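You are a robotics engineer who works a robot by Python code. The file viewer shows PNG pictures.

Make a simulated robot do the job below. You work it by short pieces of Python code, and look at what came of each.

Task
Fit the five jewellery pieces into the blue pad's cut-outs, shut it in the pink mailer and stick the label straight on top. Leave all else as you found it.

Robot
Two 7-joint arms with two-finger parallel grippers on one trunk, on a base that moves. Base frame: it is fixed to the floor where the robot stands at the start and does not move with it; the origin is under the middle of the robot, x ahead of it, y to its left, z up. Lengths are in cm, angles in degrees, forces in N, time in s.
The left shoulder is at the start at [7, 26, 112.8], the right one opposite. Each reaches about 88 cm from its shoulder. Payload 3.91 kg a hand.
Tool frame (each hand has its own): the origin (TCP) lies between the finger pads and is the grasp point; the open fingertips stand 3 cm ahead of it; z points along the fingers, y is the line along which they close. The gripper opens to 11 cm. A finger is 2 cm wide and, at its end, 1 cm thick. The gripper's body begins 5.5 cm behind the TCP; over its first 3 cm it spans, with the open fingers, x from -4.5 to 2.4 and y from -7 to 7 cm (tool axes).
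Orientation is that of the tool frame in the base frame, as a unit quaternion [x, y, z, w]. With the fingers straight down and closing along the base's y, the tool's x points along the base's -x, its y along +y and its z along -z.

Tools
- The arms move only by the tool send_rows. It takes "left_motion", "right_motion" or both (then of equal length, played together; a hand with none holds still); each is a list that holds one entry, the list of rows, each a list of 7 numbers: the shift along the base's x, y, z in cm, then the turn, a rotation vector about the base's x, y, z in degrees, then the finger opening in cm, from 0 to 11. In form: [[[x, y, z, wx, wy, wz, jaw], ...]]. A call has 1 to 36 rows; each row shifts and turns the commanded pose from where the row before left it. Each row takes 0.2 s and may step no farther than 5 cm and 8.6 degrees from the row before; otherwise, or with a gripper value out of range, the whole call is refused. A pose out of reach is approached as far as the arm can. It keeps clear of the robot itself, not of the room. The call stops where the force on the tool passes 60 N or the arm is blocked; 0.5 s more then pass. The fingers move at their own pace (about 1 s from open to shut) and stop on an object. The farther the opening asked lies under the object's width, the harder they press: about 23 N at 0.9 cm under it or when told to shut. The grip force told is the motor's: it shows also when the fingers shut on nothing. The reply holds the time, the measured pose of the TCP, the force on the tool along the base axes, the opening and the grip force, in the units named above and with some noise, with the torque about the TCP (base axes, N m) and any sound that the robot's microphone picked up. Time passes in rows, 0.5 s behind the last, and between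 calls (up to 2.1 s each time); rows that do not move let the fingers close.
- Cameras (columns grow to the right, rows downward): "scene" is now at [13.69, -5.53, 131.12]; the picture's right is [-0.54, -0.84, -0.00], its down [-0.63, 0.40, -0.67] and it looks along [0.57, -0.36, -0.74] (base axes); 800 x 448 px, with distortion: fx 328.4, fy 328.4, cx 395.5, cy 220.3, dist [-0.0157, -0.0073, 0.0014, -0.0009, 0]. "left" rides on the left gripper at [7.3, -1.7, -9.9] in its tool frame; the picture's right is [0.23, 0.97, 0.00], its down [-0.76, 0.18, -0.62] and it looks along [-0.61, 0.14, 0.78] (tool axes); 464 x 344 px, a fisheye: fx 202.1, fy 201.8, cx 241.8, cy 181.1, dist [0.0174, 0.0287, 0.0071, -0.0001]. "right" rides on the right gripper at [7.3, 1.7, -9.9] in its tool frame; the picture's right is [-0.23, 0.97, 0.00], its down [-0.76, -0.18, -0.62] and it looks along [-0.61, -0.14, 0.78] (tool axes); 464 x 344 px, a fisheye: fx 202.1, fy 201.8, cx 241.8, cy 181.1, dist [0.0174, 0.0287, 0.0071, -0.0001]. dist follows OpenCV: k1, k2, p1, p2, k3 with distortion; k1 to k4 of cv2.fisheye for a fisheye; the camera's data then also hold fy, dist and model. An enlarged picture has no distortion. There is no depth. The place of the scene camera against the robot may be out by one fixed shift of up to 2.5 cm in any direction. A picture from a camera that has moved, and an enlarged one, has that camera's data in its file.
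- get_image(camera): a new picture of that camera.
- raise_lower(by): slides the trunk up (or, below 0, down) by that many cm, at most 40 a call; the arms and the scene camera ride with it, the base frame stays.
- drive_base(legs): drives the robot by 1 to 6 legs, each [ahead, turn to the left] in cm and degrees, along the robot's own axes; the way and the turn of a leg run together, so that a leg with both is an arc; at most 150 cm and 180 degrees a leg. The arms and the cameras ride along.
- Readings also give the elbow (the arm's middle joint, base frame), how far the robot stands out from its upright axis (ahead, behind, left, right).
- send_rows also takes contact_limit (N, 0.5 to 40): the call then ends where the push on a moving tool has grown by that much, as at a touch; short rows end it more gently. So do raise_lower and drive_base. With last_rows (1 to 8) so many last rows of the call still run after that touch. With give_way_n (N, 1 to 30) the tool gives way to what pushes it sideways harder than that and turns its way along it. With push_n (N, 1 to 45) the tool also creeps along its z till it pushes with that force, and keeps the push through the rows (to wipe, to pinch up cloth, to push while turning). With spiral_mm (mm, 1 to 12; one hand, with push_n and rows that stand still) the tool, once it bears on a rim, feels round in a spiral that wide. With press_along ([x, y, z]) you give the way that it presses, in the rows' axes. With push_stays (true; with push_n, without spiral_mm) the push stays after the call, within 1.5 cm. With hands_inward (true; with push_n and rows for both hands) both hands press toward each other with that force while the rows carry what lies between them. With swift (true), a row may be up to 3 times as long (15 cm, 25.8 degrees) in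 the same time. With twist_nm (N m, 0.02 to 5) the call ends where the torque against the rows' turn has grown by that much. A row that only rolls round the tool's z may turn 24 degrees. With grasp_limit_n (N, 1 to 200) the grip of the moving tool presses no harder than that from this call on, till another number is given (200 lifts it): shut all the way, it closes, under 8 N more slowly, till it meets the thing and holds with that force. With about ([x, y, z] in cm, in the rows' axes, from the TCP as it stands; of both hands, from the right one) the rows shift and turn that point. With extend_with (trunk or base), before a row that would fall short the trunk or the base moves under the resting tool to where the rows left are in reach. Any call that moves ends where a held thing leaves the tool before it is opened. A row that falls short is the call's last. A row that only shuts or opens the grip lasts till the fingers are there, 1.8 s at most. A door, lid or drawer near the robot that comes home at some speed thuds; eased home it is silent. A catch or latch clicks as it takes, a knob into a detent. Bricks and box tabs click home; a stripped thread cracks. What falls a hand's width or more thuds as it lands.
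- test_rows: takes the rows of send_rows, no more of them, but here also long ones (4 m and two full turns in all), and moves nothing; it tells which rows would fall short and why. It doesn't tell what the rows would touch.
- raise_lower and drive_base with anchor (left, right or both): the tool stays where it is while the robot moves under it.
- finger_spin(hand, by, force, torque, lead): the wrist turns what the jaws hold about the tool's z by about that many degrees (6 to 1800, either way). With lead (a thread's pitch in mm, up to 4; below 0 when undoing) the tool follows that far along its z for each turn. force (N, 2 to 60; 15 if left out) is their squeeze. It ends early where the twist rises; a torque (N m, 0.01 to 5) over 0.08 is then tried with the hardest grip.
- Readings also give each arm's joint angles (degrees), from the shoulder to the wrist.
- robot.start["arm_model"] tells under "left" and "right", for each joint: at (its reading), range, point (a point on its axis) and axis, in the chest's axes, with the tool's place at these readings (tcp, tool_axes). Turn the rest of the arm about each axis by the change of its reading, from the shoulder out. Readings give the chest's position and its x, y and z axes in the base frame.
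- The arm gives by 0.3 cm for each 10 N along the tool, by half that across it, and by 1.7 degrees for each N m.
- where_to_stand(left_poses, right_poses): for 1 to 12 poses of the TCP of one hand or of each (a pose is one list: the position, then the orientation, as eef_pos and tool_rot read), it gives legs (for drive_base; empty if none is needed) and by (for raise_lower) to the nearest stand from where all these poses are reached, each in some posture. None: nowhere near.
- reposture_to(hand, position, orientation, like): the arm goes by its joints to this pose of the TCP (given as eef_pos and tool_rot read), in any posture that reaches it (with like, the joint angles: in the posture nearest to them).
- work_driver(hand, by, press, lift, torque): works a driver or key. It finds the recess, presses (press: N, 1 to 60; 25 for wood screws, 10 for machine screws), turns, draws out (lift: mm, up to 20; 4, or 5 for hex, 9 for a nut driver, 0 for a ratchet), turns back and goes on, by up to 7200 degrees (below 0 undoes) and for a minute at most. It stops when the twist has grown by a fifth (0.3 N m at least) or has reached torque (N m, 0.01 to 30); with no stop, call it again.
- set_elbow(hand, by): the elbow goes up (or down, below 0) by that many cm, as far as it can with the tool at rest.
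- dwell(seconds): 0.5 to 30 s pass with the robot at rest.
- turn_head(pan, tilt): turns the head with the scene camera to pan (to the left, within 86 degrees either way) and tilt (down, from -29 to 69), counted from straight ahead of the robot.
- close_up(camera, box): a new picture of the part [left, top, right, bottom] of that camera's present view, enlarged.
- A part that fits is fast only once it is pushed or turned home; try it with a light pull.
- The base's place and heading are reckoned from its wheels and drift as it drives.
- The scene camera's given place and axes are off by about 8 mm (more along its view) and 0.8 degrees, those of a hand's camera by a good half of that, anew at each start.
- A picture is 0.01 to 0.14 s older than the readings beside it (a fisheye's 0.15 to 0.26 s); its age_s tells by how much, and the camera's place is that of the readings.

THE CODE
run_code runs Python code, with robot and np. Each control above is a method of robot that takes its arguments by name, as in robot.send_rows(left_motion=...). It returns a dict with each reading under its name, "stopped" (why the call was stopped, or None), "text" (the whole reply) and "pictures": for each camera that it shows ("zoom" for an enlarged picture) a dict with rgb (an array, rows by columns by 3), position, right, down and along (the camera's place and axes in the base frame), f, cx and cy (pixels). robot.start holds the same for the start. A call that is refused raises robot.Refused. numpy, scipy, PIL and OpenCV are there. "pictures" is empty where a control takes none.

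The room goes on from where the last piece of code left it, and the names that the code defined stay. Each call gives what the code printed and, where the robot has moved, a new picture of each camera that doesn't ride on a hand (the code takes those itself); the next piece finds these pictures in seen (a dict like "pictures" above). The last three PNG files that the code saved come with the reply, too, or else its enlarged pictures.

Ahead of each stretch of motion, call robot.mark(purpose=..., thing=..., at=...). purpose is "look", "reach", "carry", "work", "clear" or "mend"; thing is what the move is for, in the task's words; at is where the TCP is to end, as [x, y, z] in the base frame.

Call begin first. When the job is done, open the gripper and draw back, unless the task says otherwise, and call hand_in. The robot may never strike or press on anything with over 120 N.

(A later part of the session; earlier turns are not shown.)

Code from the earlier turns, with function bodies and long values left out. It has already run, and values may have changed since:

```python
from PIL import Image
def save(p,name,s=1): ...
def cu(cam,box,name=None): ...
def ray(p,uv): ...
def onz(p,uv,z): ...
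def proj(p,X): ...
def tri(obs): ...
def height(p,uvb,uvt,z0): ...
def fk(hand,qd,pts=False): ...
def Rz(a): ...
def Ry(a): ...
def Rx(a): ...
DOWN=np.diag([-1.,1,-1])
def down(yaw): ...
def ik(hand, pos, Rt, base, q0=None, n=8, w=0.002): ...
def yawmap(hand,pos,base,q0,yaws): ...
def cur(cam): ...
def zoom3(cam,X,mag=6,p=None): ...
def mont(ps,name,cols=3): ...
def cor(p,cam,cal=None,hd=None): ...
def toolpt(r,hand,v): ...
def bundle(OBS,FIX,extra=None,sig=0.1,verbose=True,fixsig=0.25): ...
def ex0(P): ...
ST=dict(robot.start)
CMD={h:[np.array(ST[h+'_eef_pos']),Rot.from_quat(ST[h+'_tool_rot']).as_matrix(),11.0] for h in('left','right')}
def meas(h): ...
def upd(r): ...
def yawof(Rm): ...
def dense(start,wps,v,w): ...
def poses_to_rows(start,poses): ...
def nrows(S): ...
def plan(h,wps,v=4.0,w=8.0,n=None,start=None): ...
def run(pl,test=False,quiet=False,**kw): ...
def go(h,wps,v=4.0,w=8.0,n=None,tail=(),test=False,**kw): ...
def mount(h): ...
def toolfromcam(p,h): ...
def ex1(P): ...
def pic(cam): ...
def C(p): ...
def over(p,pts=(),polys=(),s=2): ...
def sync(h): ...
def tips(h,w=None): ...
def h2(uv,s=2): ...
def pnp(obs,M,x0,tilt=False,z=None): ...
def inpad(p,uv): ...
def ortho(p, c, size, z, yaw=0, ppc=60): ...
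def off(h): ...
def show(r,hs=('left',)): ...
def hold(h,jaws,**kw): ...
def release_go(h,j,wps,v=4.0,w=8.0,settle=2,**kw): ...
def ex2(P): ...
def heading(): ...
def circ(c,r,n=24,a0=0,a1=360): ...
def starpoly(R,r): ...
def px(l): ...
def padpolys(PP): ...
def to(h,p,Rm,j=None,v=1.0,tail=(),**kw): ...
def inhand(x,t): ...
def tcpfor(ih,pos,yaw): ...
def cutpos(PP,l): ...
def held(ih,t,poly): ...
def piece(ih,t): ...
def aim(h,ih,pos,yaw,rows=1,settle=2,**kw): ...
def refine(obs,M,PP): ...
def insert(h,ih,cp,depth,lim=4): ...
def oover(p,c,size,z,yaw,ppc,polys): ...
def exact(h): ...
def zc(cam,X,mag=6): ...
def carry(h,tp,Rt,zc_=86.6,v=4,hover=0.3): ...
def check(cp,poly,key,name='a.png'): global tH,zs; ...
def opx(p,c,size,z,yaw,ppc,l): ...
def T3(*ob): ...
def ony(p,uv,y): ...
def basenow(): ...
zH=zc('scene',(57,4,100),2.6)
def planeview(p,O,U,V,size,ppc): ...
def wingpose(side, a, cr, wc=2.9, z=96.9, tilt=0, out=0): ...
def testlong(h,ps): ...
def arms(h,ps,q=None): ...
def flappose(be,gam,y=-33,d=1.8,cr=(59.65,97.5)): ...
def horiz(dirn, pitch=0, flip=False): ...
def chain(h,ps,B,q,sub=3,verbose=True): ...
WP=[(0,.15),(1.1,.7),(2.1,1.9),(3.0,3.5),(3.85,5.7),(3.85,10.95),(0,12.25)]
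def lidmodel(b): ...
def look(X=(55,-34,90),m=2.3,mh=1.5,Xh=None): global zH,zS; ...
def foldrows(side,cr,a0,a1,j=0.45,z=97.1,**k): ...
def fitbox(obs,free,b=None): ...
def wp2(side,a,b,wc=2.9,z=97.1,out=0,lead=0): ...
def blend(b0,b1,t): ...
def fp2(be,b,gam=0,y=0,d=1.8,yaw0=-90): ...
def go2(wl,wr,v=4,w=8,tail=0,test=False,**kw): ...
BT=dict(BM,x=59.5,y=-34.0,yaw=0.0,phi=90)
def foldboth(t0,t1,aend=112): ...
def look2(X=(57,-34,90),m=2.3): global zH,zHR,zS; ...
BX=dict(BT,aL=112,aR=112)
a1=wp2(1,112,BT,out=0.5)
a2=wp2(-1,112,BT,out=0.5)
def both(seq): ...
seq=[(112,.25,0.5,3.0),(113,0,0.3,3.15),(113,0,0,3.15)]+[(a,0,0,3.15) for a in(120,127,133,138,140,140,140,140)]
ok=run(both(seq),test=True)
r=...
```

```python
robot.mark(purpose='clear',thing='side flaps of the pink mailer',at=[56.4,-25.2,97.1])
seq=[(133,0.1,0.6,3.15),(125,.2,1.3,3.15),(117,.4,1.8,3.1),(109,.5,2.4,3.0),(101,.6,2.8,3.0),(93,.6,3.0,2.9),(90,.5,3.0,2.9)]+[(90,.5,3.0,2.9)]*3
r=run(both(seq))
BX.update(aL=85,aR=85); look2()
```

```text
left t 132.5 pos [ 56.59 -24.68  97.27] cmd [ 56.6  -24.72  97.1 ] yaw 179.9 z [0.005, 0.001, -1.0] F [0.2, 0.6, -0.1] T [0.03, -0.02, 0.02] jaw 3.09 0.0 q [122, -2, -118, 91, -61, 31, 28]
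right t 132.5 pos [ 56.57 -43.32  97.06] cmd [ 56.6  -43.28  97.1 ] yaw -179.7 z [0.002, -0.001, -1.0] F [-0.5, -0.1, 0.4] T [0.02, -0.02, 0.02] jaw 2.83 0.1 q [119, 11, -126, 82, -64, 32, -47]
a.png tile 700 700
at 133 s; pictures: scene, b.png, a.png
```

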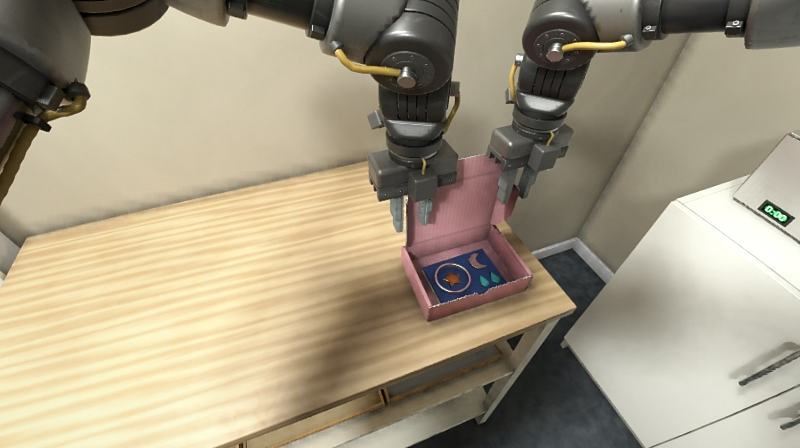

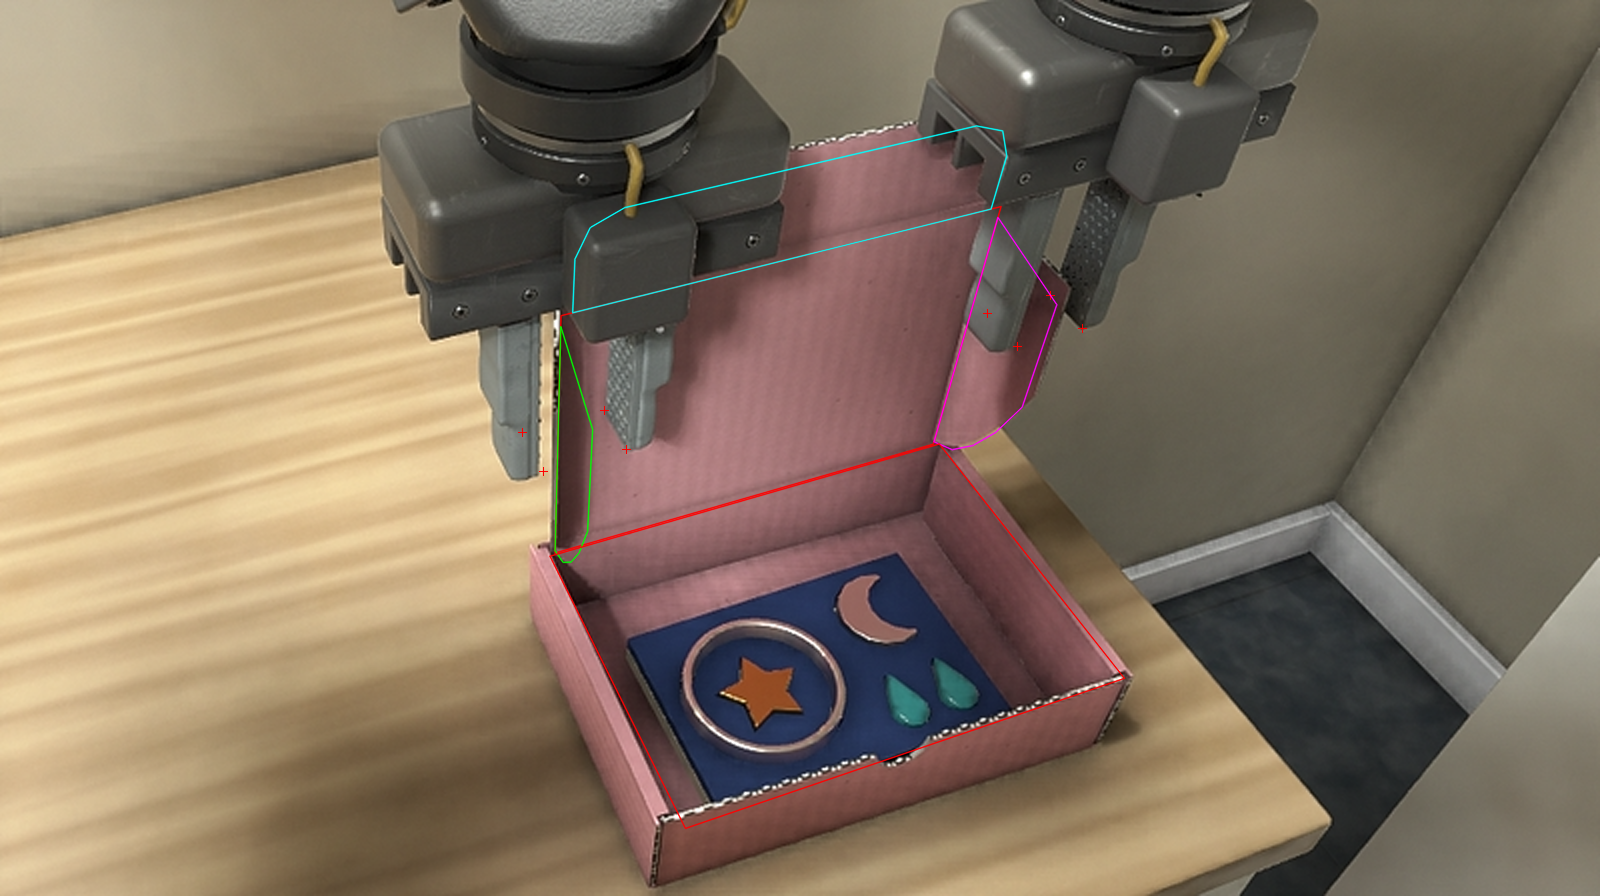

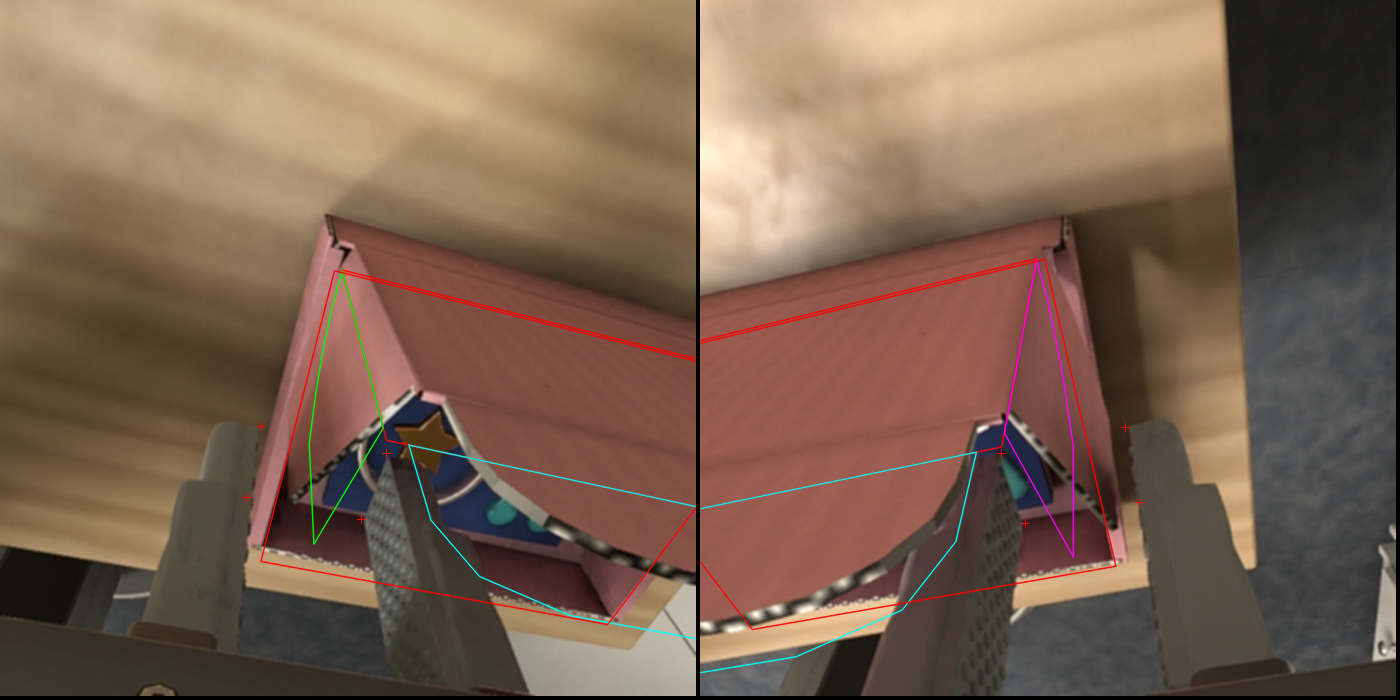

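```python
def m15(u,v): return ((u%700+.5)/1.5*2-.5,(v+.5)/1.5*2-.5)
BX=fitbox([(zS,(669,819),'rim',0),(zS,(549,546),'rim',1),(zS,(937,443),'rim',2),(zS,(1119,676),'rim',3),(zS,(1069,289),'aR',5),(zS,(1034,396),'aR',4),(zS,(555,405),'aL',5),
(zH,m15(418,392),'lid',1),(zH,m15(293,503),'aL',5),(zHR,m15(1006,415),'lid',2),(zHR,m15(1114,528),'aR',5)],['x','y','yaw','phi','aL','aR'])
```

```text
{'x': 59.72, 'y': -34.15, 'z': 84.78, 'yaw': -1.67, 'phi': 91.98, 'aL': 71.72, 'aR': 72.05, 'aF': 1} [0.15 0.08 0.18 0.11 0.09 0.17 0.16 0.09 0.08 0.07 0.15]
at 133 s; pictures: none, as the robot has not moved
```

```python
BM=dict(BX); BM['x']+=.05
def wp3(side,a,b,wc=2.9,s=9.6,out=0,lag=0):
    Rl=Rz(b['yaw'])@Ry(b['phi']-90); Rw=Rl@Rz(side*a)
    tip=np.array([b['x'],b['y'],b['z']])+Rl@np.array([0,side*8.78,s])+Rw@np.array([out,side*wc,0]); Rt=Rw@down(-90 if side<0 else -270)
    if lag: Rt=Rz(b['yaw'])@Ry(lag)@Rz(-b['yaw'])@Rt
    return tip-Rt[:,2]*3,Rt
print(wp3(1,90,BM),CMD['left'][0])
phis=np.linspace(92,44,7)
run({h:[(*wp3(sd,97,dict(BM,phi=ph)),0) for ph in phis] for h,sd in(('left',1),('right',-1))},test=True)
B=basenow()
qL_,_=chain('left',[wp3(1,97,dict(BM,phi=ph)) for ph in(92,70,50,44)]+[wp3(1,97,dict(BM,phi=44),s=12.5)],B,ST['left_joint angles'])
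def fp3(b,a,y=0,d=2.6,gam=0,yaw0=-90,lag=0):
    Rl=Rz(b['yaw'])@Ry(b['phi']-90); Rf=Rl@Ry(-a)
    tip=np.array([b['x'],b['y'],b['z']])+Rl@np.array([0,y,12.75])+Rf@np.array([0,0,d]); Rt=Rf@Ry(lag)@Rx(-gam)@down(yaw0)
    return tip-Rt[:,2]*3,Rt
for y0 in(-90,90):
  for gam in(0,-25):
    ps=[wp3(-1,97,dict(BM,phi=ph)) for ph in(92,60,44,27)]+[fp3(dict(BM,phi=40),0,d=5,gam=gam,yaw0=y0)]+[fp3(dict(BM,phi=ph),a,gam=gam,yaw0=y0,lag=lg) for ph,a,lg in((40,0,0),(43,30,0),(46,60,0),(35,100,75),(14,98,95))]
    print(y0,gam); chain('right',ps,B,ST['right_joint angles'])
```

```text
(array([ 57.56, -25.3 ,  97.47]), array([[ 1.  , -0.03, -0.03],
       [-0.03, -1.  ,  0.  ],
       [-0.03,  0.  , -1.  ]])) [ 56.6  -24.72  97.1 ]
7 rows: left hand would fall short: row 6, 7 (row 6: the arm would meet the robot's body; short by 1.6 cm and 7.0 degrees; the last pose is in reach with the trunk moved by 20.0 cm; with extend_with the robot looks for a place from which the rows are in reach)
   [ 57.6 -25.7  97.5] 0.0 [ 120   -3 -118   85  -62   35   30] [ 55.  -2. 130.] [ 54. -24. 123.] [ 58. -26. 116.]
   [ 53.  -25.5  95.6] 0.0 [ 124  -11 -116  102  -66   12   51] [ 51.  -6. 132.] [ 43. -24. 120.] [ 47. -25. 113.]
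   [ 49.7 -25.4  92.6] 0.73 [ 118  -23 -113  109  -84   -4   69] [ 47. -12. 128.] [ 33. -25. 114.] [ 38. -25. 107.]
   [ 49.  -25.4  91.5] 3.48 [ 118  -23 -115  111  -84   -8   72] [ 47. -12. 127.] [ 34. -24. 113.] [ 38. -23. 106.]
   [ 46.9 -25.3  93.5] 4.1 [ 122  -23 -112  114  -84   -4   73] [ 46. -11. 130.] [ 32. -23. 115.] [ 37. -23. 109.]
-90 0
   [ 57.1 -42.5  97.5] 0.0 [ 118    9 -125   78  -68   35  -40] [ 34. -48. 129.] [ 55. -39. 123.] [ 58. -43. 116.]
   [ 50.7 -42.3  94.3] 0.0 [ 117   32 -119  123  -52  -15  -20] [ 25. -59. 127.] [ 39. -43. 118.] [ 41. -42. 111.]
   [ 48.5 -42.3  91.5] 0.0 [ 108   40 -120  134  -44  -43  -27] [ 22. -63. 121.] [ 34. -45. 112.] [ 35. -42. 105.]
   [ 47.  -42.2  87.9] 0.0 [  67   55 -102  136   10  -59  -98] [ 12. -66. 103.] [ 26. -48.  97.] [ 30. -42.  97.]
   [ 43.9 -33.7  98.1] 2.92 [ 139    7 -147  144  -23  -46  -94] [ 28. -44. 139.] [ 32. -34. 118.] [ 32. -34. 111.]
   [ 45.7 -33.7  96.6] 1.08 [ 135    5 -147  144  -24  -51  -92] [ 30. -44. 138.] [ 33. -34. 117.] [ 32. -34. 109.]
   [ 45.  -33.7  94.7] 4.06 [  35   28  -39  144  -58  -77 -172] [ 17. -54.  86.] [ 29. -41. 102.] [ 30. -33. 100.]
   [ 45.5 -33.7  92.6] 6.72 [  70   28  -94  144  -84 -115 -102] [ 28. -57. 100.] [ 31. -34. 102.] [ 28. -33.  95.]
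   [ 45.3 -33.7  90.3] 0.0 [  71   29 -101  144  -80 -106 -101] [ 27. -58. 101.] [ 30. -35. 100.] [ 27. -33.  94.]
   [ 44.2 -33.7  85.9] 0.0 [  68   26 -109  139  -84 -113  -92] [ 28. -57.  99.] [ 30. -34.  96.] [ 26. -33.  89.]
-90 -25
   [ 57.1 -42.5  97.5] 0.0 [ 118    9 -125   78  -68   35  -40] [ 34. -48. 129.] [ 55. -39. 123.] [ 58. -43. 116.]
   [ 50.7 -42.3  94.3] 0.0 [ 117   32 -119  123  -52  -15  -20] [ 25. -59. 127.] [ 39. -43. 118.] [ 41. -42. 111.]
   [ 48.5 -42.3  91.5] 0.0 [ 108   40 -120  134  -44  -43  -27] [ 22. -63. 121.] [ 34. -45. 112.] [ 35. -42. 105.]
   [ 47.  -42.2  87.9] 0.0 [  67   55 -102  136   10  -59  -98] [ 12. -66. 103.] [ 26. -48.  97.] [ 30. -42.  97.]
   [ 44.1 -35.   97.9] 0.0 [ 101   54 -102  142  -34  -25 -139] [ 14. -67. 117.] [ 28. -48. 114.] [ 31. -43. 109.]
   [ 45.9 -35.   96.4] 0.0 [  98   52 -103  139  -31  -25 -143] [ 15. -66. 116.] [ 30. -48. 112.] [ 32. -43. 107.]
   [ 45.2 -35.   94.7] 3.27 [  26   22    0  144  -84  -29 -172] [ 15. -51.  83.] [ 25. -48. 104.] [ 29. -42. 102.]
   [ 45.7 -35.   92.7] 15.93 [  31   18    0  144  -84  -32 -172] [ 19. -50.  84.] [ 26. -48. 106.] [ 30. -41. 104.]
   [ 45.5 -35.   90.2] 7.02 [  24   22   -3  144  -84  -33 -172] [ 14. -50.  82.] [ 25. -47. 102.] [ 29. -41. 100.]
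   [ 44.4 -35.   85.8] 9.17 [  21   23   -5  144  -84  -36 -172] [ 12. -50.  81.] [ 24. -47. 101.] [ 28. -40.  98.]
90 0
   [ 57.1 -42.5  97.5] 0.0 [ 118    9 -125   78  -68   35  -40] [ 34. -48. 129.] [ 55. -39. 123.] [ 58. -43. 116.]
   [ 50.7 -42.3  94.3] 0.0 [ 117   32 -119  123  -52  -15  -20] [ 25. -59. 127.] [ 39. -43. 118.] [ 41. -42. 111.]
   [ 48.5 -42.3  91.5] 0.0 [ 108   40 -120  134  -44  -43  -27] [ 22. -63. 121.] [ 34. -45. 112.] [ 35. -42. 105.]
   [ 47.  -42.2  87.9] 0.0 [  67   55 -102  136   10  -59  -98] [ 12. -66. 103.] [ 26. -48.  97.] [ 30. -42.  97.]
   [ 43.9 -33.7  98.1] 2.92 [ 139    7 -147  144  -23  -46   86] [ 28. -44. 139.] [ 32. -34. 118.] [ 32. -34. 111.]
   [ 45.7 -33.7  96.6] 1.08 [ 135    5 -147  144  -24  -51   88] [ 30. -44. 138.] [ 33. -34. 117.] [ 32. -34. 109.]
   [ 45.  -33.7  94.7] 2.02 [  6  16 -28 144   0 -64 -73] [  7. -41.  76.] [ 23. -35.  92.] [ 28. -34.  98.]
   [ 45.5 -33.7  92.6] 0.0 [-10  11 -23 134   2 -16 -85] [ -1. -34.  75.] [ 20. -33.  84.] [ 27. -33.  88.]
   [ 45.3 -33.7  90.3] 0.0 [ -5  13 -24 142   0 -52 -80] [  2. -36.  75.] [ 21. -34.  88.] [ 27. -33.  94.]
   [ 44.2 -33.7  85.9] 0.0 [-11  14 -24 138   1 -44 -82] [ -2. -35.  76.] [ 19. -34.  85.] [ 26. -33.  89.]
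90 -25
   [ 57.1 -42.5  97.5] 0.0 [ 118    9 -125   78  -68   35  -40] [ 34. -48. 129.] [ 55. -39. 123.] [ 58. -43. 116.]
   [ 50.7 -42.3  94.3] 0.0 [ 117   32 -119  123  -52  -15  -20] [ 25. -59. 127.] [ 39. -43. 118.] [ 41. -42. 111.]
   [ 48.5 -42.3  91.5] 0.0 [ 108   40 -120  134  -44  -43  -27] [ 22. -63. 121.] [ 34. -45. 112.] [ 35. -42. 105.]
   [ 47.  -42.2  87.9] 0.0 [  67   55 -102  136   10  -59  -98] [ 12. -66. 103.] [ 26. -48.  97.] [ 30. -42.  97.]
   [ 44.1 -35.   97.9] 0.0 [ 116   50 -125  142  -18  -25   38] [ 15. -65. 123.] [ 28. -48. 114.] [ 31. -43. 109.]
   [ 45.9 -35.   96.4] 0.0 [ 113   48 -125  138  -16  -25   35] [ 16. -65. 121.] [ 30. -48. 112.] [ 32. -43. 107.]
   [ 45.2 -35.   94.7] 0.0 [  77   57 -115  140   25  -31  -25] [ 11. -67. 106.] [ 23. -48.  98.] [ 28. -43.  99.]
   [ 45.7 -35.   92.7] 0.0 [  55   51 -111  127   52   -3  -55] [ 11. -64.  97.] [ 22. -46.  87.] [ 29. -43.  88.]
   [ 45.5 -35.   90.2] 0.0 [  67   55 -116  134   34  -24  -35] [ 11. -66. 102.] [ 23. -48.  92.] [ 28. -43.  93.]
   [ 44.4 -35.   85.8] 0.0 [  61   54 -117  131   38  -20  -39] [ 11. -65. 100.] [ 21. -47.  89.] [ 27. -42.  89.]
at 133 s; pictures: scene
```

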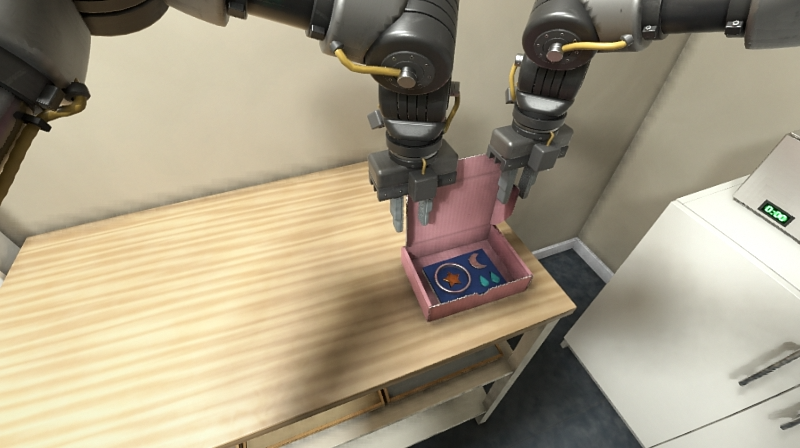

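```python
t,Rt=exact('right'); pc=C(zS)
for u in[(1152,205),(1226,186),(1168,100),(1254,84)]:
    o=Rt.T@(pc['position']-t); d=Rt.T@ray(pc,h2(u)); print((o+d*(-4.5-o[0])/d[0]),end=' ')
def backstop(b,tilt=14,y=2.0,gap=0.15,zt_=80.55):
    Rt=Rz(b['yaw'])@Ry(-tilt)@down(-180); ct=np.array([b['x'],b['y'],b['z']])+Rz(b['yaw'])@np.array([.09+gap,y,0])
    a_=ct+Rt[:,0]*1.0; tip=a_+Rt[:,2]*(zt_-a_[2])/Rt[2,2]; return tip-Rt[:,2]*3,Rt
GAM=-25
def push3(b,a,beta,g,d=2.3,y=0):
    # upper finger's leading tip corner on the flap's outer face, d from the crease
    Rl=Rz(b['yaw'])@Ry(b['phi']-90); Rf=Rl@Ry(-a)
    ct=np.array([b['x'],b['y'],b['z']])+Rl@np.array([0,y,12.75])+Rf@np.array([.09,0,d])
    Rh=Rz(b['yaw'])@Ry(-beta); Rt=Rh@Rx(-GAM)@down(90)
    sx=-np.sign((Rh.T@Rt[:,0])[2]); sy=np.sign((Rh.T@Rt[:,1])[0])
    return ct-Rt@np.array([sx*1.0,sy*g/2,3]),Rt
print()
for zt_ in(119,124):
    B=(*basenow()[:2],zt_,basenow()[3]); print('trunk',zt_)
    chain('left',[wp3(1,97,dict(BM,phi=ph)) for ph in(92,65,50,43)]+[wp3(1,97,dict(BM,phi=43),s=12.3),((55,-24,99),down(-180)),backstop(BM)],B,ST['left_joint angles'])
    b43=dict(BM,phi=43); print()
    chain('right',[wp3(-1,97,dict(BM,phi=ph)) for ph in(92,65,43)]+[wp3(-1,97,b43,s=13),push3(b43,0,47,2,d=5),push3(b43,0,47,.2),push3(b43,30,77,.2),push3(b43,58,105,.2),push3(dict(BM,phi=30),107,67,3),push3(dict(BM,phi=10),100,67,3)],B,ST['right_joint angles'])
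```

```text
[-4.5  -1.33 -5.94] [-4.5   1.47 -5.92] [-4.5  -2.24 -9.97] [-4.5   0.89 -9.79] 
trunk 119
   [ 57.6 -25.7  97.5] 0.0 [ 114   -4 -121   86  -59   28   31] [ 57.  -3. 133.] [ 55. -24. 123.] [ 58. -26. 116.]
   [ 52.1 -25.5  95. ] 0.0 [ 117  -17 -121  104  -66    1   58] [ 50.  -9. 134.] [ 41. -25. 119.] [ 44. -25. 112.]
   [ 49.7 -25.4  92.6] 1.83 [ 108  -23 -118  106  -84  -12   69] [ 49. -13. 128.] [ 35. -25. 114.] [ 39. -24. 108.]
   [ 48.8 -25.4  91.3] 5.05 [ 107  -23 -121  108  -84  -17   71] [ 49. -13. 128.] [ 35. -24. 113.] [ 40. -23. 106.]
   [ 46.9 -25.3  93.1] 5.89 [ 111  -23 -118  111  -84  -14   73] [ 49. -12. 130.] [ 34. -24. 115.] [ 38. -23. 109.]
   [ 55 -24  99] 0.0 [ 111    0 -108   93  -71   20   28] [ 58.  -1. 131.] [ 53. -23. 125.] [ 55. -24. 118.]
   [ 61.4 -32.2  83.5] 0.0 [  94  -18 -127   60  -61    8   16] [ 53. -11. 120.] [ 54. -32. 109.] [ 57. -32. 102.]

   [ 57.1 -42.5  97.5] 0.0 [ 112    9 -126   79  -64   29  -38] [ 35. -49. 132.] [ 55. -40. 123.] [ 58. -43. 116.]
   [ 51.6 -42.3  95. ] 0.0 [ 111   29 -122  117  -50  -15  -23] [ 27. -58. 130.] [ 42. -43. 120.] [ 44. -42. 112.]
   [ 48.4 -42.2  91.3] 0.0 [  96   42 -122  130  -29  -51  -44] [ 22. -64. 121.] [ 33. -46. 110.] [ 34. -42. 104.]
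   [ 45.9 -42.2  93.6] 0.0 [ 101   43 -124  136  -34  -52  -37] [ 21. -64. 123.] [ 31. -46. 113.] [ 32. -42. 107.]
   [ 43.9 -34.   98.4] 0.0 [ 102   50 -120  140  -19  -30   32] [ 17. -66. 123.] [ 29. -47. 115.] [ 31. -42. 110.]
   [ 46.5 -34.1  97.2] 0.0 [ 100   47 -120  135  -17  -28   31] [ 19. -65. 122.] [ 31. -47. 114.] [ 34. -42. 109.]
   [ 45.1 -34.1  94.7] 0.0 [  62   54 -111  134   31  -26  -35] [ 11. -65. 107.] [ 23. -47.  98.] [ 28. -42.  99.]
   [ 45.2 -34.1  92.1] 0.0 [  45   47 -109  117   54    6  -56] [ 11. -61.  98.] [ 21. -44.  86.] [ 28. -42.  88.]
   [ 44.6 -34.1  88.8] 0.0 [  63   53 -114  130   24  -27  -26] [ 12. -65. 106.] [ 23. -47.  96.] [ 29. -42.  96.]
   [ 43.6 -34.   84.5] 0.0 [  57   51 -115  125   29  -23  -31] [ 12. -64. 104.] [ 22. -47.  92.] [ 28. -42.  91.]
trunk 124
   [ 57.6 -25.7  97.5] 0.0 [ 108   -4 -123   85  -57   23   31] [ 57.  -4. 134.] [ 56. -24. 124.] [ 58. -26. 116.]
   [ 52.1 -25.5  95. ] 0.0 [ 110  -19 -125  101  -66   -4   58] [ 51. -11. 134.] [ 41. -26. 119.] [ 44. -25. 112.]
   [ 49.7 -25.4  92.6] 2.33 [ 100  -23 -122  102  -84  -19   68] [ 50. -13. 128.] [ 36. -26. 115.] [ 40. -24. 108.]
   [ 48.8 -25.4  91.3] 5.47 [  98  -23 -125  102  -84  -24   69] [ 50. -13. 127.] [ 36. -25. 113.] [ 40. -23. 106.]
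   [ 46.9 -25.3  93.1] 6.51 [ 102  -23 -122  107  -84  -21   72] [ 50. -13. 129.] [ 35. -24. 115.] [ 39. -23. 109.]
   [ 55 -24  99] 0.0 [ 104    0 -109   92  -70   14   28] [ 59.  -2. 132.] [ 53. -23. 126.] [ 55. -24. 118.]
   [ 61.4 -32.2  83.5] 0.0 [  87  -19 -129   53  -60    6   12] [ 52. -11. 120.] [ 54. -32. 109.] [ 57. -32. 102.]

   [ 57.1 -42.5  97.5] 0.0 [ 107    9 -127   78  -61   24  -37] [ 36. -49. 133.] [ 56. -40. 124.] [ 58. -43. 116.]
   [ 51.6 -42.3  95. ] 0.0 [ 105   28 -125  114  -46  -20  -26] [ 29. -59. 131.] [ 42. -44. 120.] [ 44. -42. 112.]
   [ 48.4 -42.2  91.3] 0.0 [  88   42 -125  125  -14  -53  -59] [ 21. -64. 121.] [ 33. -47. 109.] [ 34. -42. 104.]
   [ 45.9 -42.2  93.6] 0.0 [  92   45 -126  132  -18  -55  -55] [ 20. -65. 123.] [ 31. -47. 112.] [ 32. -42. 107.]
   [ 43.9 -34.   98.4] 0.0 [  94   49 -123  136   -9  -32   21] [ 17. -66. 124.] [ 29. -48. 114.] [ 31. -42. 110.]
   [ 46.5 -34.1  97.2] 0.0 [  92   46 -123  131   -9  -30   21] [ 19. -65. 123.] [ 31. -48. 113.] [ 34. -42. 109.]
   [ 45.1 -34.1  94.7] 0.0 [  59   51 -116  127   37  -20  -38] [ 12. -64. 110.] [ 22. -46.  98.] [ 28. -42.  99.]
   [ 45.2 -34.1  92.1] 0.0 [  43   43 -113  107   60   10  -52] [ 12. -60. 101.] [ 21. -44.  87.] [ 28. -42.  88.]
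   [ 44.6 -34.1  88.8] 0.0 [  59   49 -119  122   31  -22  -29] [ 13. -64. 109.] [ 23. -47.  96.] [ 29. -42.  96.]
   [ 43.6 -34.   84.5] 0.0 [  54   48 -119  117   35  -18  -32] [ 13. -63. 107.] [ 22. -46.  92.] [ 28. -42.  91.]
at 133 s; pictures: none, as the robot has not moved
```

```python
def lower(BE,n=8,lag=0): return {h:[(*wp3(sd,97,blend(BM,BE,t),lag=lag*t),0) for t in np.linspace(0,1,n+1)] for h,sd in(('left',1),('right',-1))}
for yw,ph in((-8,44),(-12,44),(-12,40),(-15,40)):
    BE=dict(BM,yaw=yw,phi=ph,x=61.0,y=-34.6); print(yw,ph,end=' '); run(lower(BE),test=True)
BE=dict(BM,yaw=-12,phi=41,x=61.0,y=-34.6)
for tl in(6,9,12,14):
    p,Rt=backstop(BE,tl); e_=Rz(-BE['yaw'])@(p+Rt@[-4.5,0,-5.93]-[BE['x'],BE['y'],BE['z']]); print(tl,p,np.degrees(np.arctan2(e_[2],-e_[0])).round(1))
for zt_ in(112.65,117):
    B=(*basenow()[:2],zt_,basenow()[3]); print('trunk',zt_); b43=dict(BE,phi=44)
    chain('left',[wp3(1,97,blend(BM,BE,t)) for t in(0,.5,1)]+[wp3(1,97,BE,s=12.3),((57,-23,99),down(-190)),backstop(BE,9)],B,ST['left_joint angles']); print()
    chain('right',[wp3(-1,97,blend(BM,BE,t)) for t in(0,.5,1)]+[wp3(-1,97,b43,s=13),push3(b43,0,46,2,d=5),push3(b43,0,46,.2),push3(b43,30,76,.2),push3(b43,58,104,.2),push3(dict(BE,phi=30),107,67,3),push3(dict(BE,phi=10),100,67,3)],B,ST['right_joint angles'])
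```

```text
-8 44 9 rows: left hand would fall short: row 9 (row 9: the arm would meet the robot's body; short by 1.0 cm and 5.0 degrees; the last pose is in reach with the trunk moved by 15.0 cm; with extend_with the robot looks for a place from which the rows are in reach)
-12 44 9 rows: left hand would fall short: row 9 (row 9: the arm would meet the robot's body; short by 0.5 cm and 3.0 degrees; the last pose is in reach with the trunk moved by -10.0 cm; with extend_with the robot looks for a place from which the rows are in reach)
-12 40 9 rows: left hand would fall short: row 9 (row 9: joint 2, 5 at its end (1 is at the shoulder); short by 1.3 cm and 7.0 degrees; the last pose is in reach with the trunk moved by 15.0 cm; with extend_with the robot looks for a place from which the rows are in reach)
-15 40 9 rows: left hand would fall short: row 9 (row 9: the arm would meet the robot's body; short by 1.3 cm and 7.0 degrees; the last pose is in reach with the trunk moved by 10.0 cm; with extend_with the robot looks for a place from which the rows are in reach)
6 [ 62.76 -32.93  83.53] 48.3
9 [ 62.84 -32.95  83.51] 44.8
12 [ 62.92 -32.96  83.48] 41.1
14 [ 62.98 -32.98  83.46] 38.5
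trunk 112.65
   [ 57.6 -25.7  97.5] 0.0 [ 120   -3 -118   85  -62   34   30] [ 55.  -2. 130.] [ 54. -24. 123.] [ 58. -26. 116.]
   [ 53.8 -25.1  95.2] 0.0 [ 125  -11 -118  105  -65    7   48] [ 51.  -5. 132.] [ 43. -23. 119.] [ 46. -24. 113.]
   [ 51.6 -24.   90.9] 1.57 [ 117  -23 -120  117  -84  -19   70] [ 48. -12. 127.] [ 34. -22. 110.] [ 39. -21. 104.]
   [ 49.6 -23.6  92.6] 2.21 [ 121  -23 -117  120  -84  -15   72] [ 47. -12. 129.] [ 33. -21. 112.] [ 38. -20. 106.]
   [ 57 -23  99] 0.0 [ 119    2 -110   91  -71   28   14] [ 57.   1. 130.] [ 54. -21. 125.] [ 57. -23. 118.]
   [ 62.8 -32.9  83.5] 0.0 [ 101  -16 -127   59  -60   20    3] [ 53. -10. 118.] [ 56. -31. 109.] [ 60. -32. 102.]

   [ 57.1 -42.5  97.5] 0.0 [ 118    9 -125   78  -68   35  -40] [ 34. -48. 129.] [ 55. -39. 123.] [ 58. -43. 116.]
   [ 51.8 -41.8  95.2] 0.0 [ 119   27 -119  117  -57   -5  -14] [ 27. -57. 128.] [ 42. -41. 120.] [ 44. -41. 113.]
   [ 48.1 -40.5  90.9] 0.0 [ 111   23 -127  137  -60  -55   12] [ 30. -56. 124.] [ 35. -37. 111.] [ 34. -37. 103.]
   [ 46.  -40.   93.8] 0.0 [ 119   22 -127  143  -62  -47   18] [ 29. -55. 128.] [ 33. -36. 115.] [ 33. -37. 107.]
   [ 45.6 -31.7  98.6] 0.01 [ 123   34 -128  144  -24  -37   67] [ 22. -59. 129.] [ 31. -41. 117.] [ 32. -37. 111.]
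   [ 48.1 -32.2  97.4] 0.0 [ 120   34 -127  139  -23  -35   62] [ 23. -60. 127.] [ 33. -42. 116.] [ 34. -38. 109.]
   [ 46.8 -31.9  94.9] 0.0 [ 52  47 -87 144  24 -54 -38] [ 14. -63.  95.] [ 25. -42.  96.] [ 29. -36.  99.]
   [ 46.8 -31.9  92.3] 0.0 [ 30  42 -82 131  44 -13 -72] [  8. -58.  87.] [ 22. -39.  85.] [ 29. -36.  88.]
   [ 46.1 -31.8  88.8] 0.0 [ 53  48 -93 140  20 -52 -28] [ 13. -63.  96.] [ 25. -42.  94.] [ 29. -36.  96.]
   [ 45.2 -31.6  84.5] 0.0 [ 44  47 -93 136  27 -47 -39] [ 11. -61.  92.] [ 23. -41.  89.] [ 28. -36.  91.]
trunk 117
   [ 57.6 -25.7  97.5] 0.0 [ 116   -3 -120   86  -60   30   31] [ 56.  -2. 132.] [ 55. -24. 123.] [ 58. -26. 116.]
   [ 53.8 -25.1  95.2] 0.0 [ 119  -13 -120  105  -64    2   50] [ 52.  -7. 133.] [ 43. -24. 120.] [ 46. -24. 113.]
   [ 51.6 -24.   90.9] 2.38 [ 110  -23 -124  114  -84  -24   70] [ 49. -12. 127.] [ 35. -22. 111.] [ 40. -20. 104.]
   [ 49.6 -23.6  92.6] 3.22 [ 113  -23 -121  118  -84  -21   72] [ 48. -12. 129.] [ 34. -21. 113.] [ 39. -20. 107.]
   [ 57 -23  99] 0.0 [ 114    2 -110   92  -70   23   16] [ 58.   1. 131.] [ 54. -22. 125.] [ 57. -23. 118.]
   [ 62.8 -32.9  83.5] 0.0 [  96  -17 -128   56  -58   17    2] [ 53. -10. 119.] [ 57. -32. 109.] [ 60. -32. 102.]

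   [ 57.1 -42.5  97.5] 0.0 [ 114    9 -125   79  -65   30  -38] [ 35. -48. 131.] [ 55. -40. 123.] [ 58. -43. 116.]
   [ 51.8 -41.8  95.2] 0.0 [ 114   26 -121  116  -55  -11  -15] [ 28. -57. 130.] [ 42. -41. 120.] [ 44. -41. 113.]
   [ 48.1 -40.5  90.9] 0.0 [ 104   24 -128  134  -55  -61    4] [ 30. -57. 124.] [ 36. -38. 111.] [ 34. -37. 103.]
   [ 46.  -40.   93.8] 0.0 [ 112   21 -130  140  -60  -55   16] [ 31. -55. 129.] [ 34. -36. 115.] [ 33. -37. 107.]
   [ 45.6 -31.7  98.6] 0.0 [ 108   38 -118  143  -31  -43   60] [ 23. -62. 125.] [ 31. -42. 117.] [ 32. -37. 111.]
   [ 48.1 -32.2  97.4] 0.0 [ 105   38 -117  137  -28  -40   55] [ 24. -62. 124.] [ 33. -42. 115.] [ 34. -38. 109.]
   [ 46.8 -31.9  94.9] 0.0 [ 44  46 -87 139  30 -47 -47] [ 12. -61.  97.] [ 24. -41.  96.] [ 29. -36.  99.]
   [ 46.8 -31.9  92.3] 0.0 [ 28  42 -86 124  47  -6 -71] [  8. -57.  90.] [ 22. -38.  86.] [ 29. -36.  88.]
   [ 46.1 -31.8  88.8] 0.0 [ 44  47 -91 134  24 -46 -36] [ 11. -61.  97.] [ 24. -42.  94.] [ 29. -36.  96.]
   [ 45.2 -31.6  84.5] 0.0 [ 38  46 -92 130  29 -40 -43] [ 10. -60.  94.] [ 22. -41.  90.] [ 28. -36.  91.]
at 133 s; pictures: scene
```

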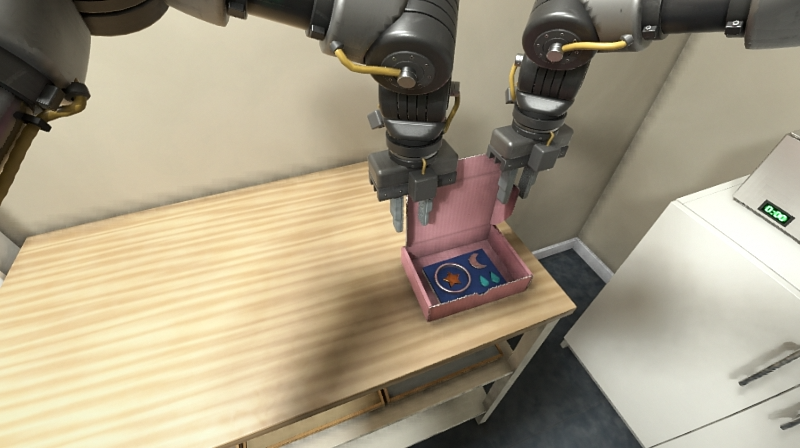

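```python
BE=dict(BM,yaw=-8,phi=44,x=61.0,y=-34.5)
ts=np.linspace(0,1,11)[1:]; ts=0.5*ts+0.5*(1-np.cos(np.pi*ts))/2
pl_={}
for h,sd,lg in(('left',1,7),('right',-1,0)):
    a0=wp3(sd,91,BM,wc=3.0,out=.25,lag=-1); a1=wp3(sd,97,BM,wc=3.0)
    pl_[h]=[(*a0,1.2),(*a1,0.5),(*a1,0)]+[(*wp3(sd,97,blend(BM,BE,t),wc=3.0,lag=lg*t),0) for t in ts]
    pl_[h]+=[pl_[h][-1]]*2
if 'every' in run(pl_,test=True):
    robot.mark(purpose='work',thing='lid of the pink mailer',at=[float(v) for v in pl_['left'][-1][0]])
    r=run(pl_,contact_limit=14,grasp_limit_n=5)
    BX=dict(BE,aL=97,aR=97); look2((54,-33,88))
```

```text
15 rows: every row is in reach
left t 139.6 pos [ 51.24 -24.65  91.77] cmd [ 51.41 -24.66  91.64] yaw -179.7 z [0.623, -0.089, -0.777] F [-0.9, -2.7, 1.6] T [0.01, 0.04, -0.11] jaw 0.15 5.9 q [119, -21, -117, 112, -79, -9, 64]
right t 139.6 pos [ 48.69 -41.35  91.51] cmd [ 48.81 -41.28  91.39] yaw 162.5 z [0.715, -0.1, -0.692] F [1.9, 0.4, 1.7] T [-0.15, -0.15, -0.02] jaw 0.12 13.9 q [111, 31, -123, 135, -52, -47, -8]
a.png tile 700 700
at 140 s; pictures: scene, b.png, a.png
```

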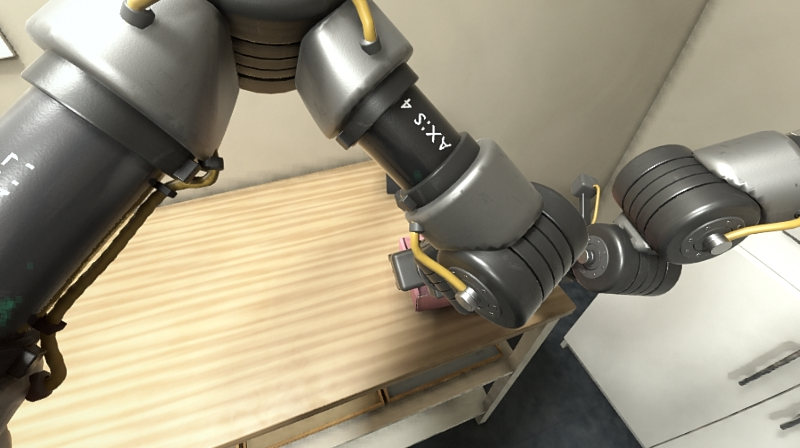

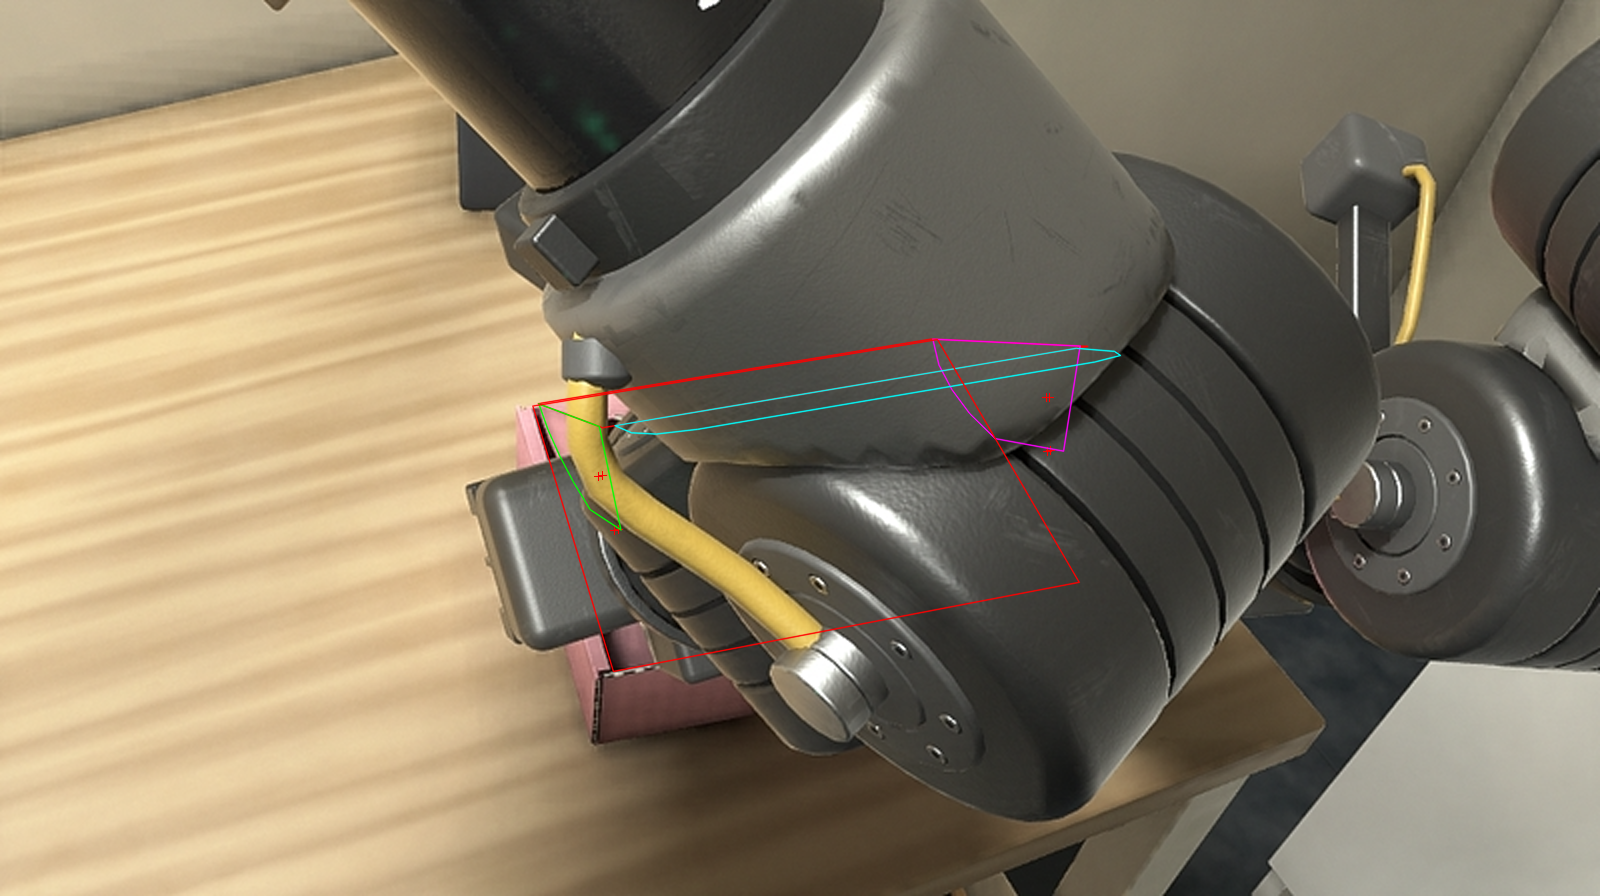

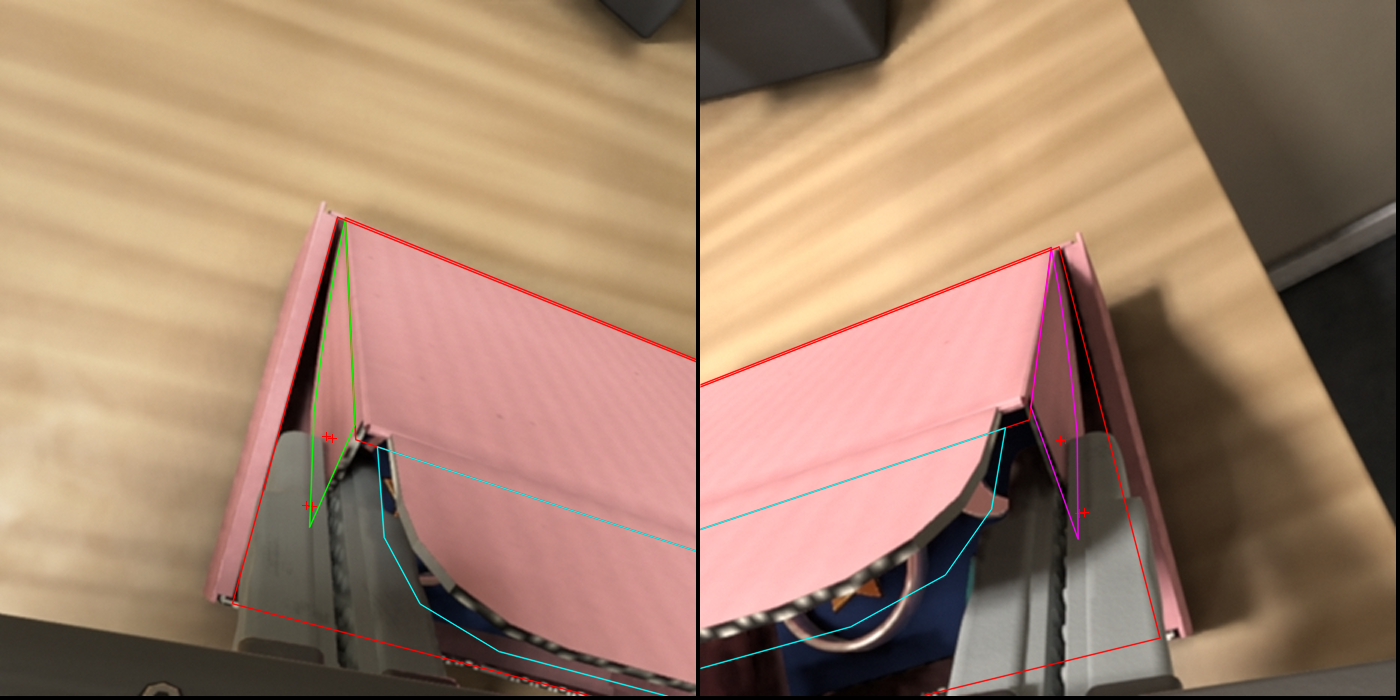

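```python
robot.mark(purpose='clear',thing='left side flap of the pink mailer',at=[52.8,-21,90])
a_=wp3(1,97,BE,wc=3.3,out=.4,lag=8)
r=run({'left':[(*CMD['left'][:2],2.4),(*a_,2.4),(*a_,2.4),(*a_,2.4)]})
BX.update(phi=46,aL=87); zH=zc('left',(56,-25.5,87),3.5); Image.fromarray(over(zH,tips('left'),list(lidmodel(BX).values()))).save('a.png')
```

```text
left t 141.0 pos [ 51.17 -24.34  91.47] cmd [ 51.27 -24.27  91.42] yaw -179.1 z [0.615, -0.081, -0.785] F [-0.1, 1.2, 0.4] T [0.02, -0.04, -0.02] jaw 2.39 0.0 q [120, -21, -118, 113, -77, -8, 65]
at 141 s; pictures: scene, a.png
```

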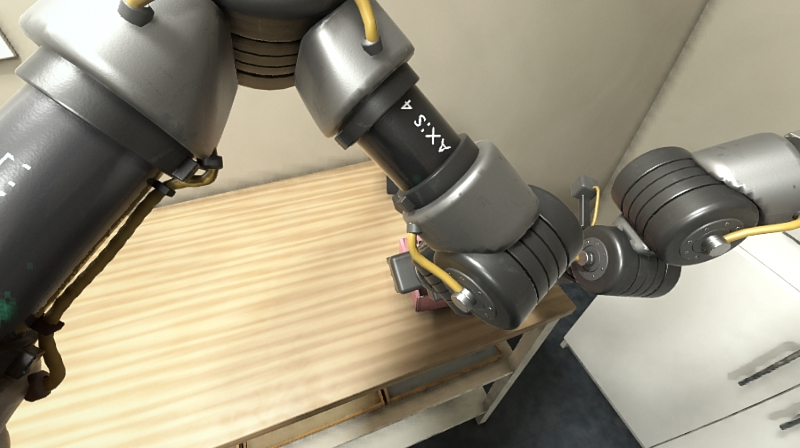

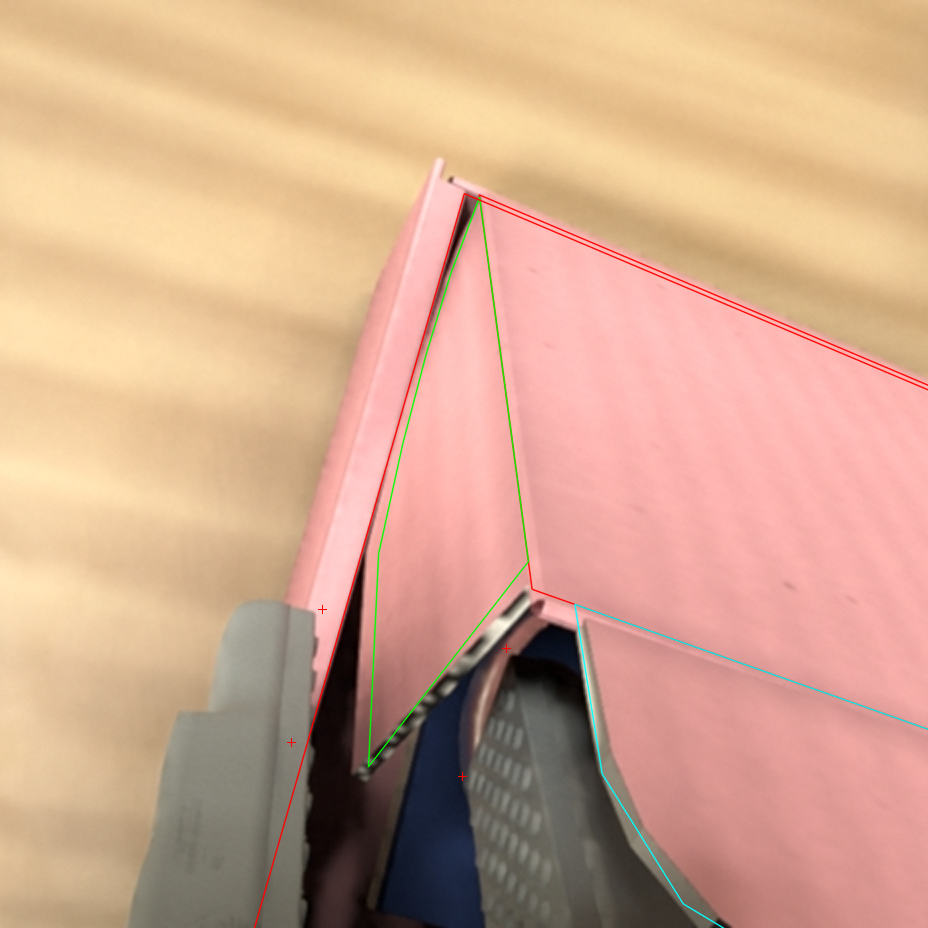

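```python
import inspect
look2()
p=pic('scene'); save(p,'c.png') if False else Image.fromarray(p['rgb']).resize((1600,896)).save('c.png')
print(WP, GAM, DOWN)
```

```text
a.png tile 700 700
[(0, 0.15), (1.1, 0.7), (2.1, 1.9), (3.0, 3.5), (3.85, 5.7), (3.85, 10.95), (0, 12.25)] -25 [[-1.  0.  0.]
 [ 0.  1.  0.]
 [ 0.  0. -1.]]
at 141 s; pictures: b.png, a.png, c.png
```

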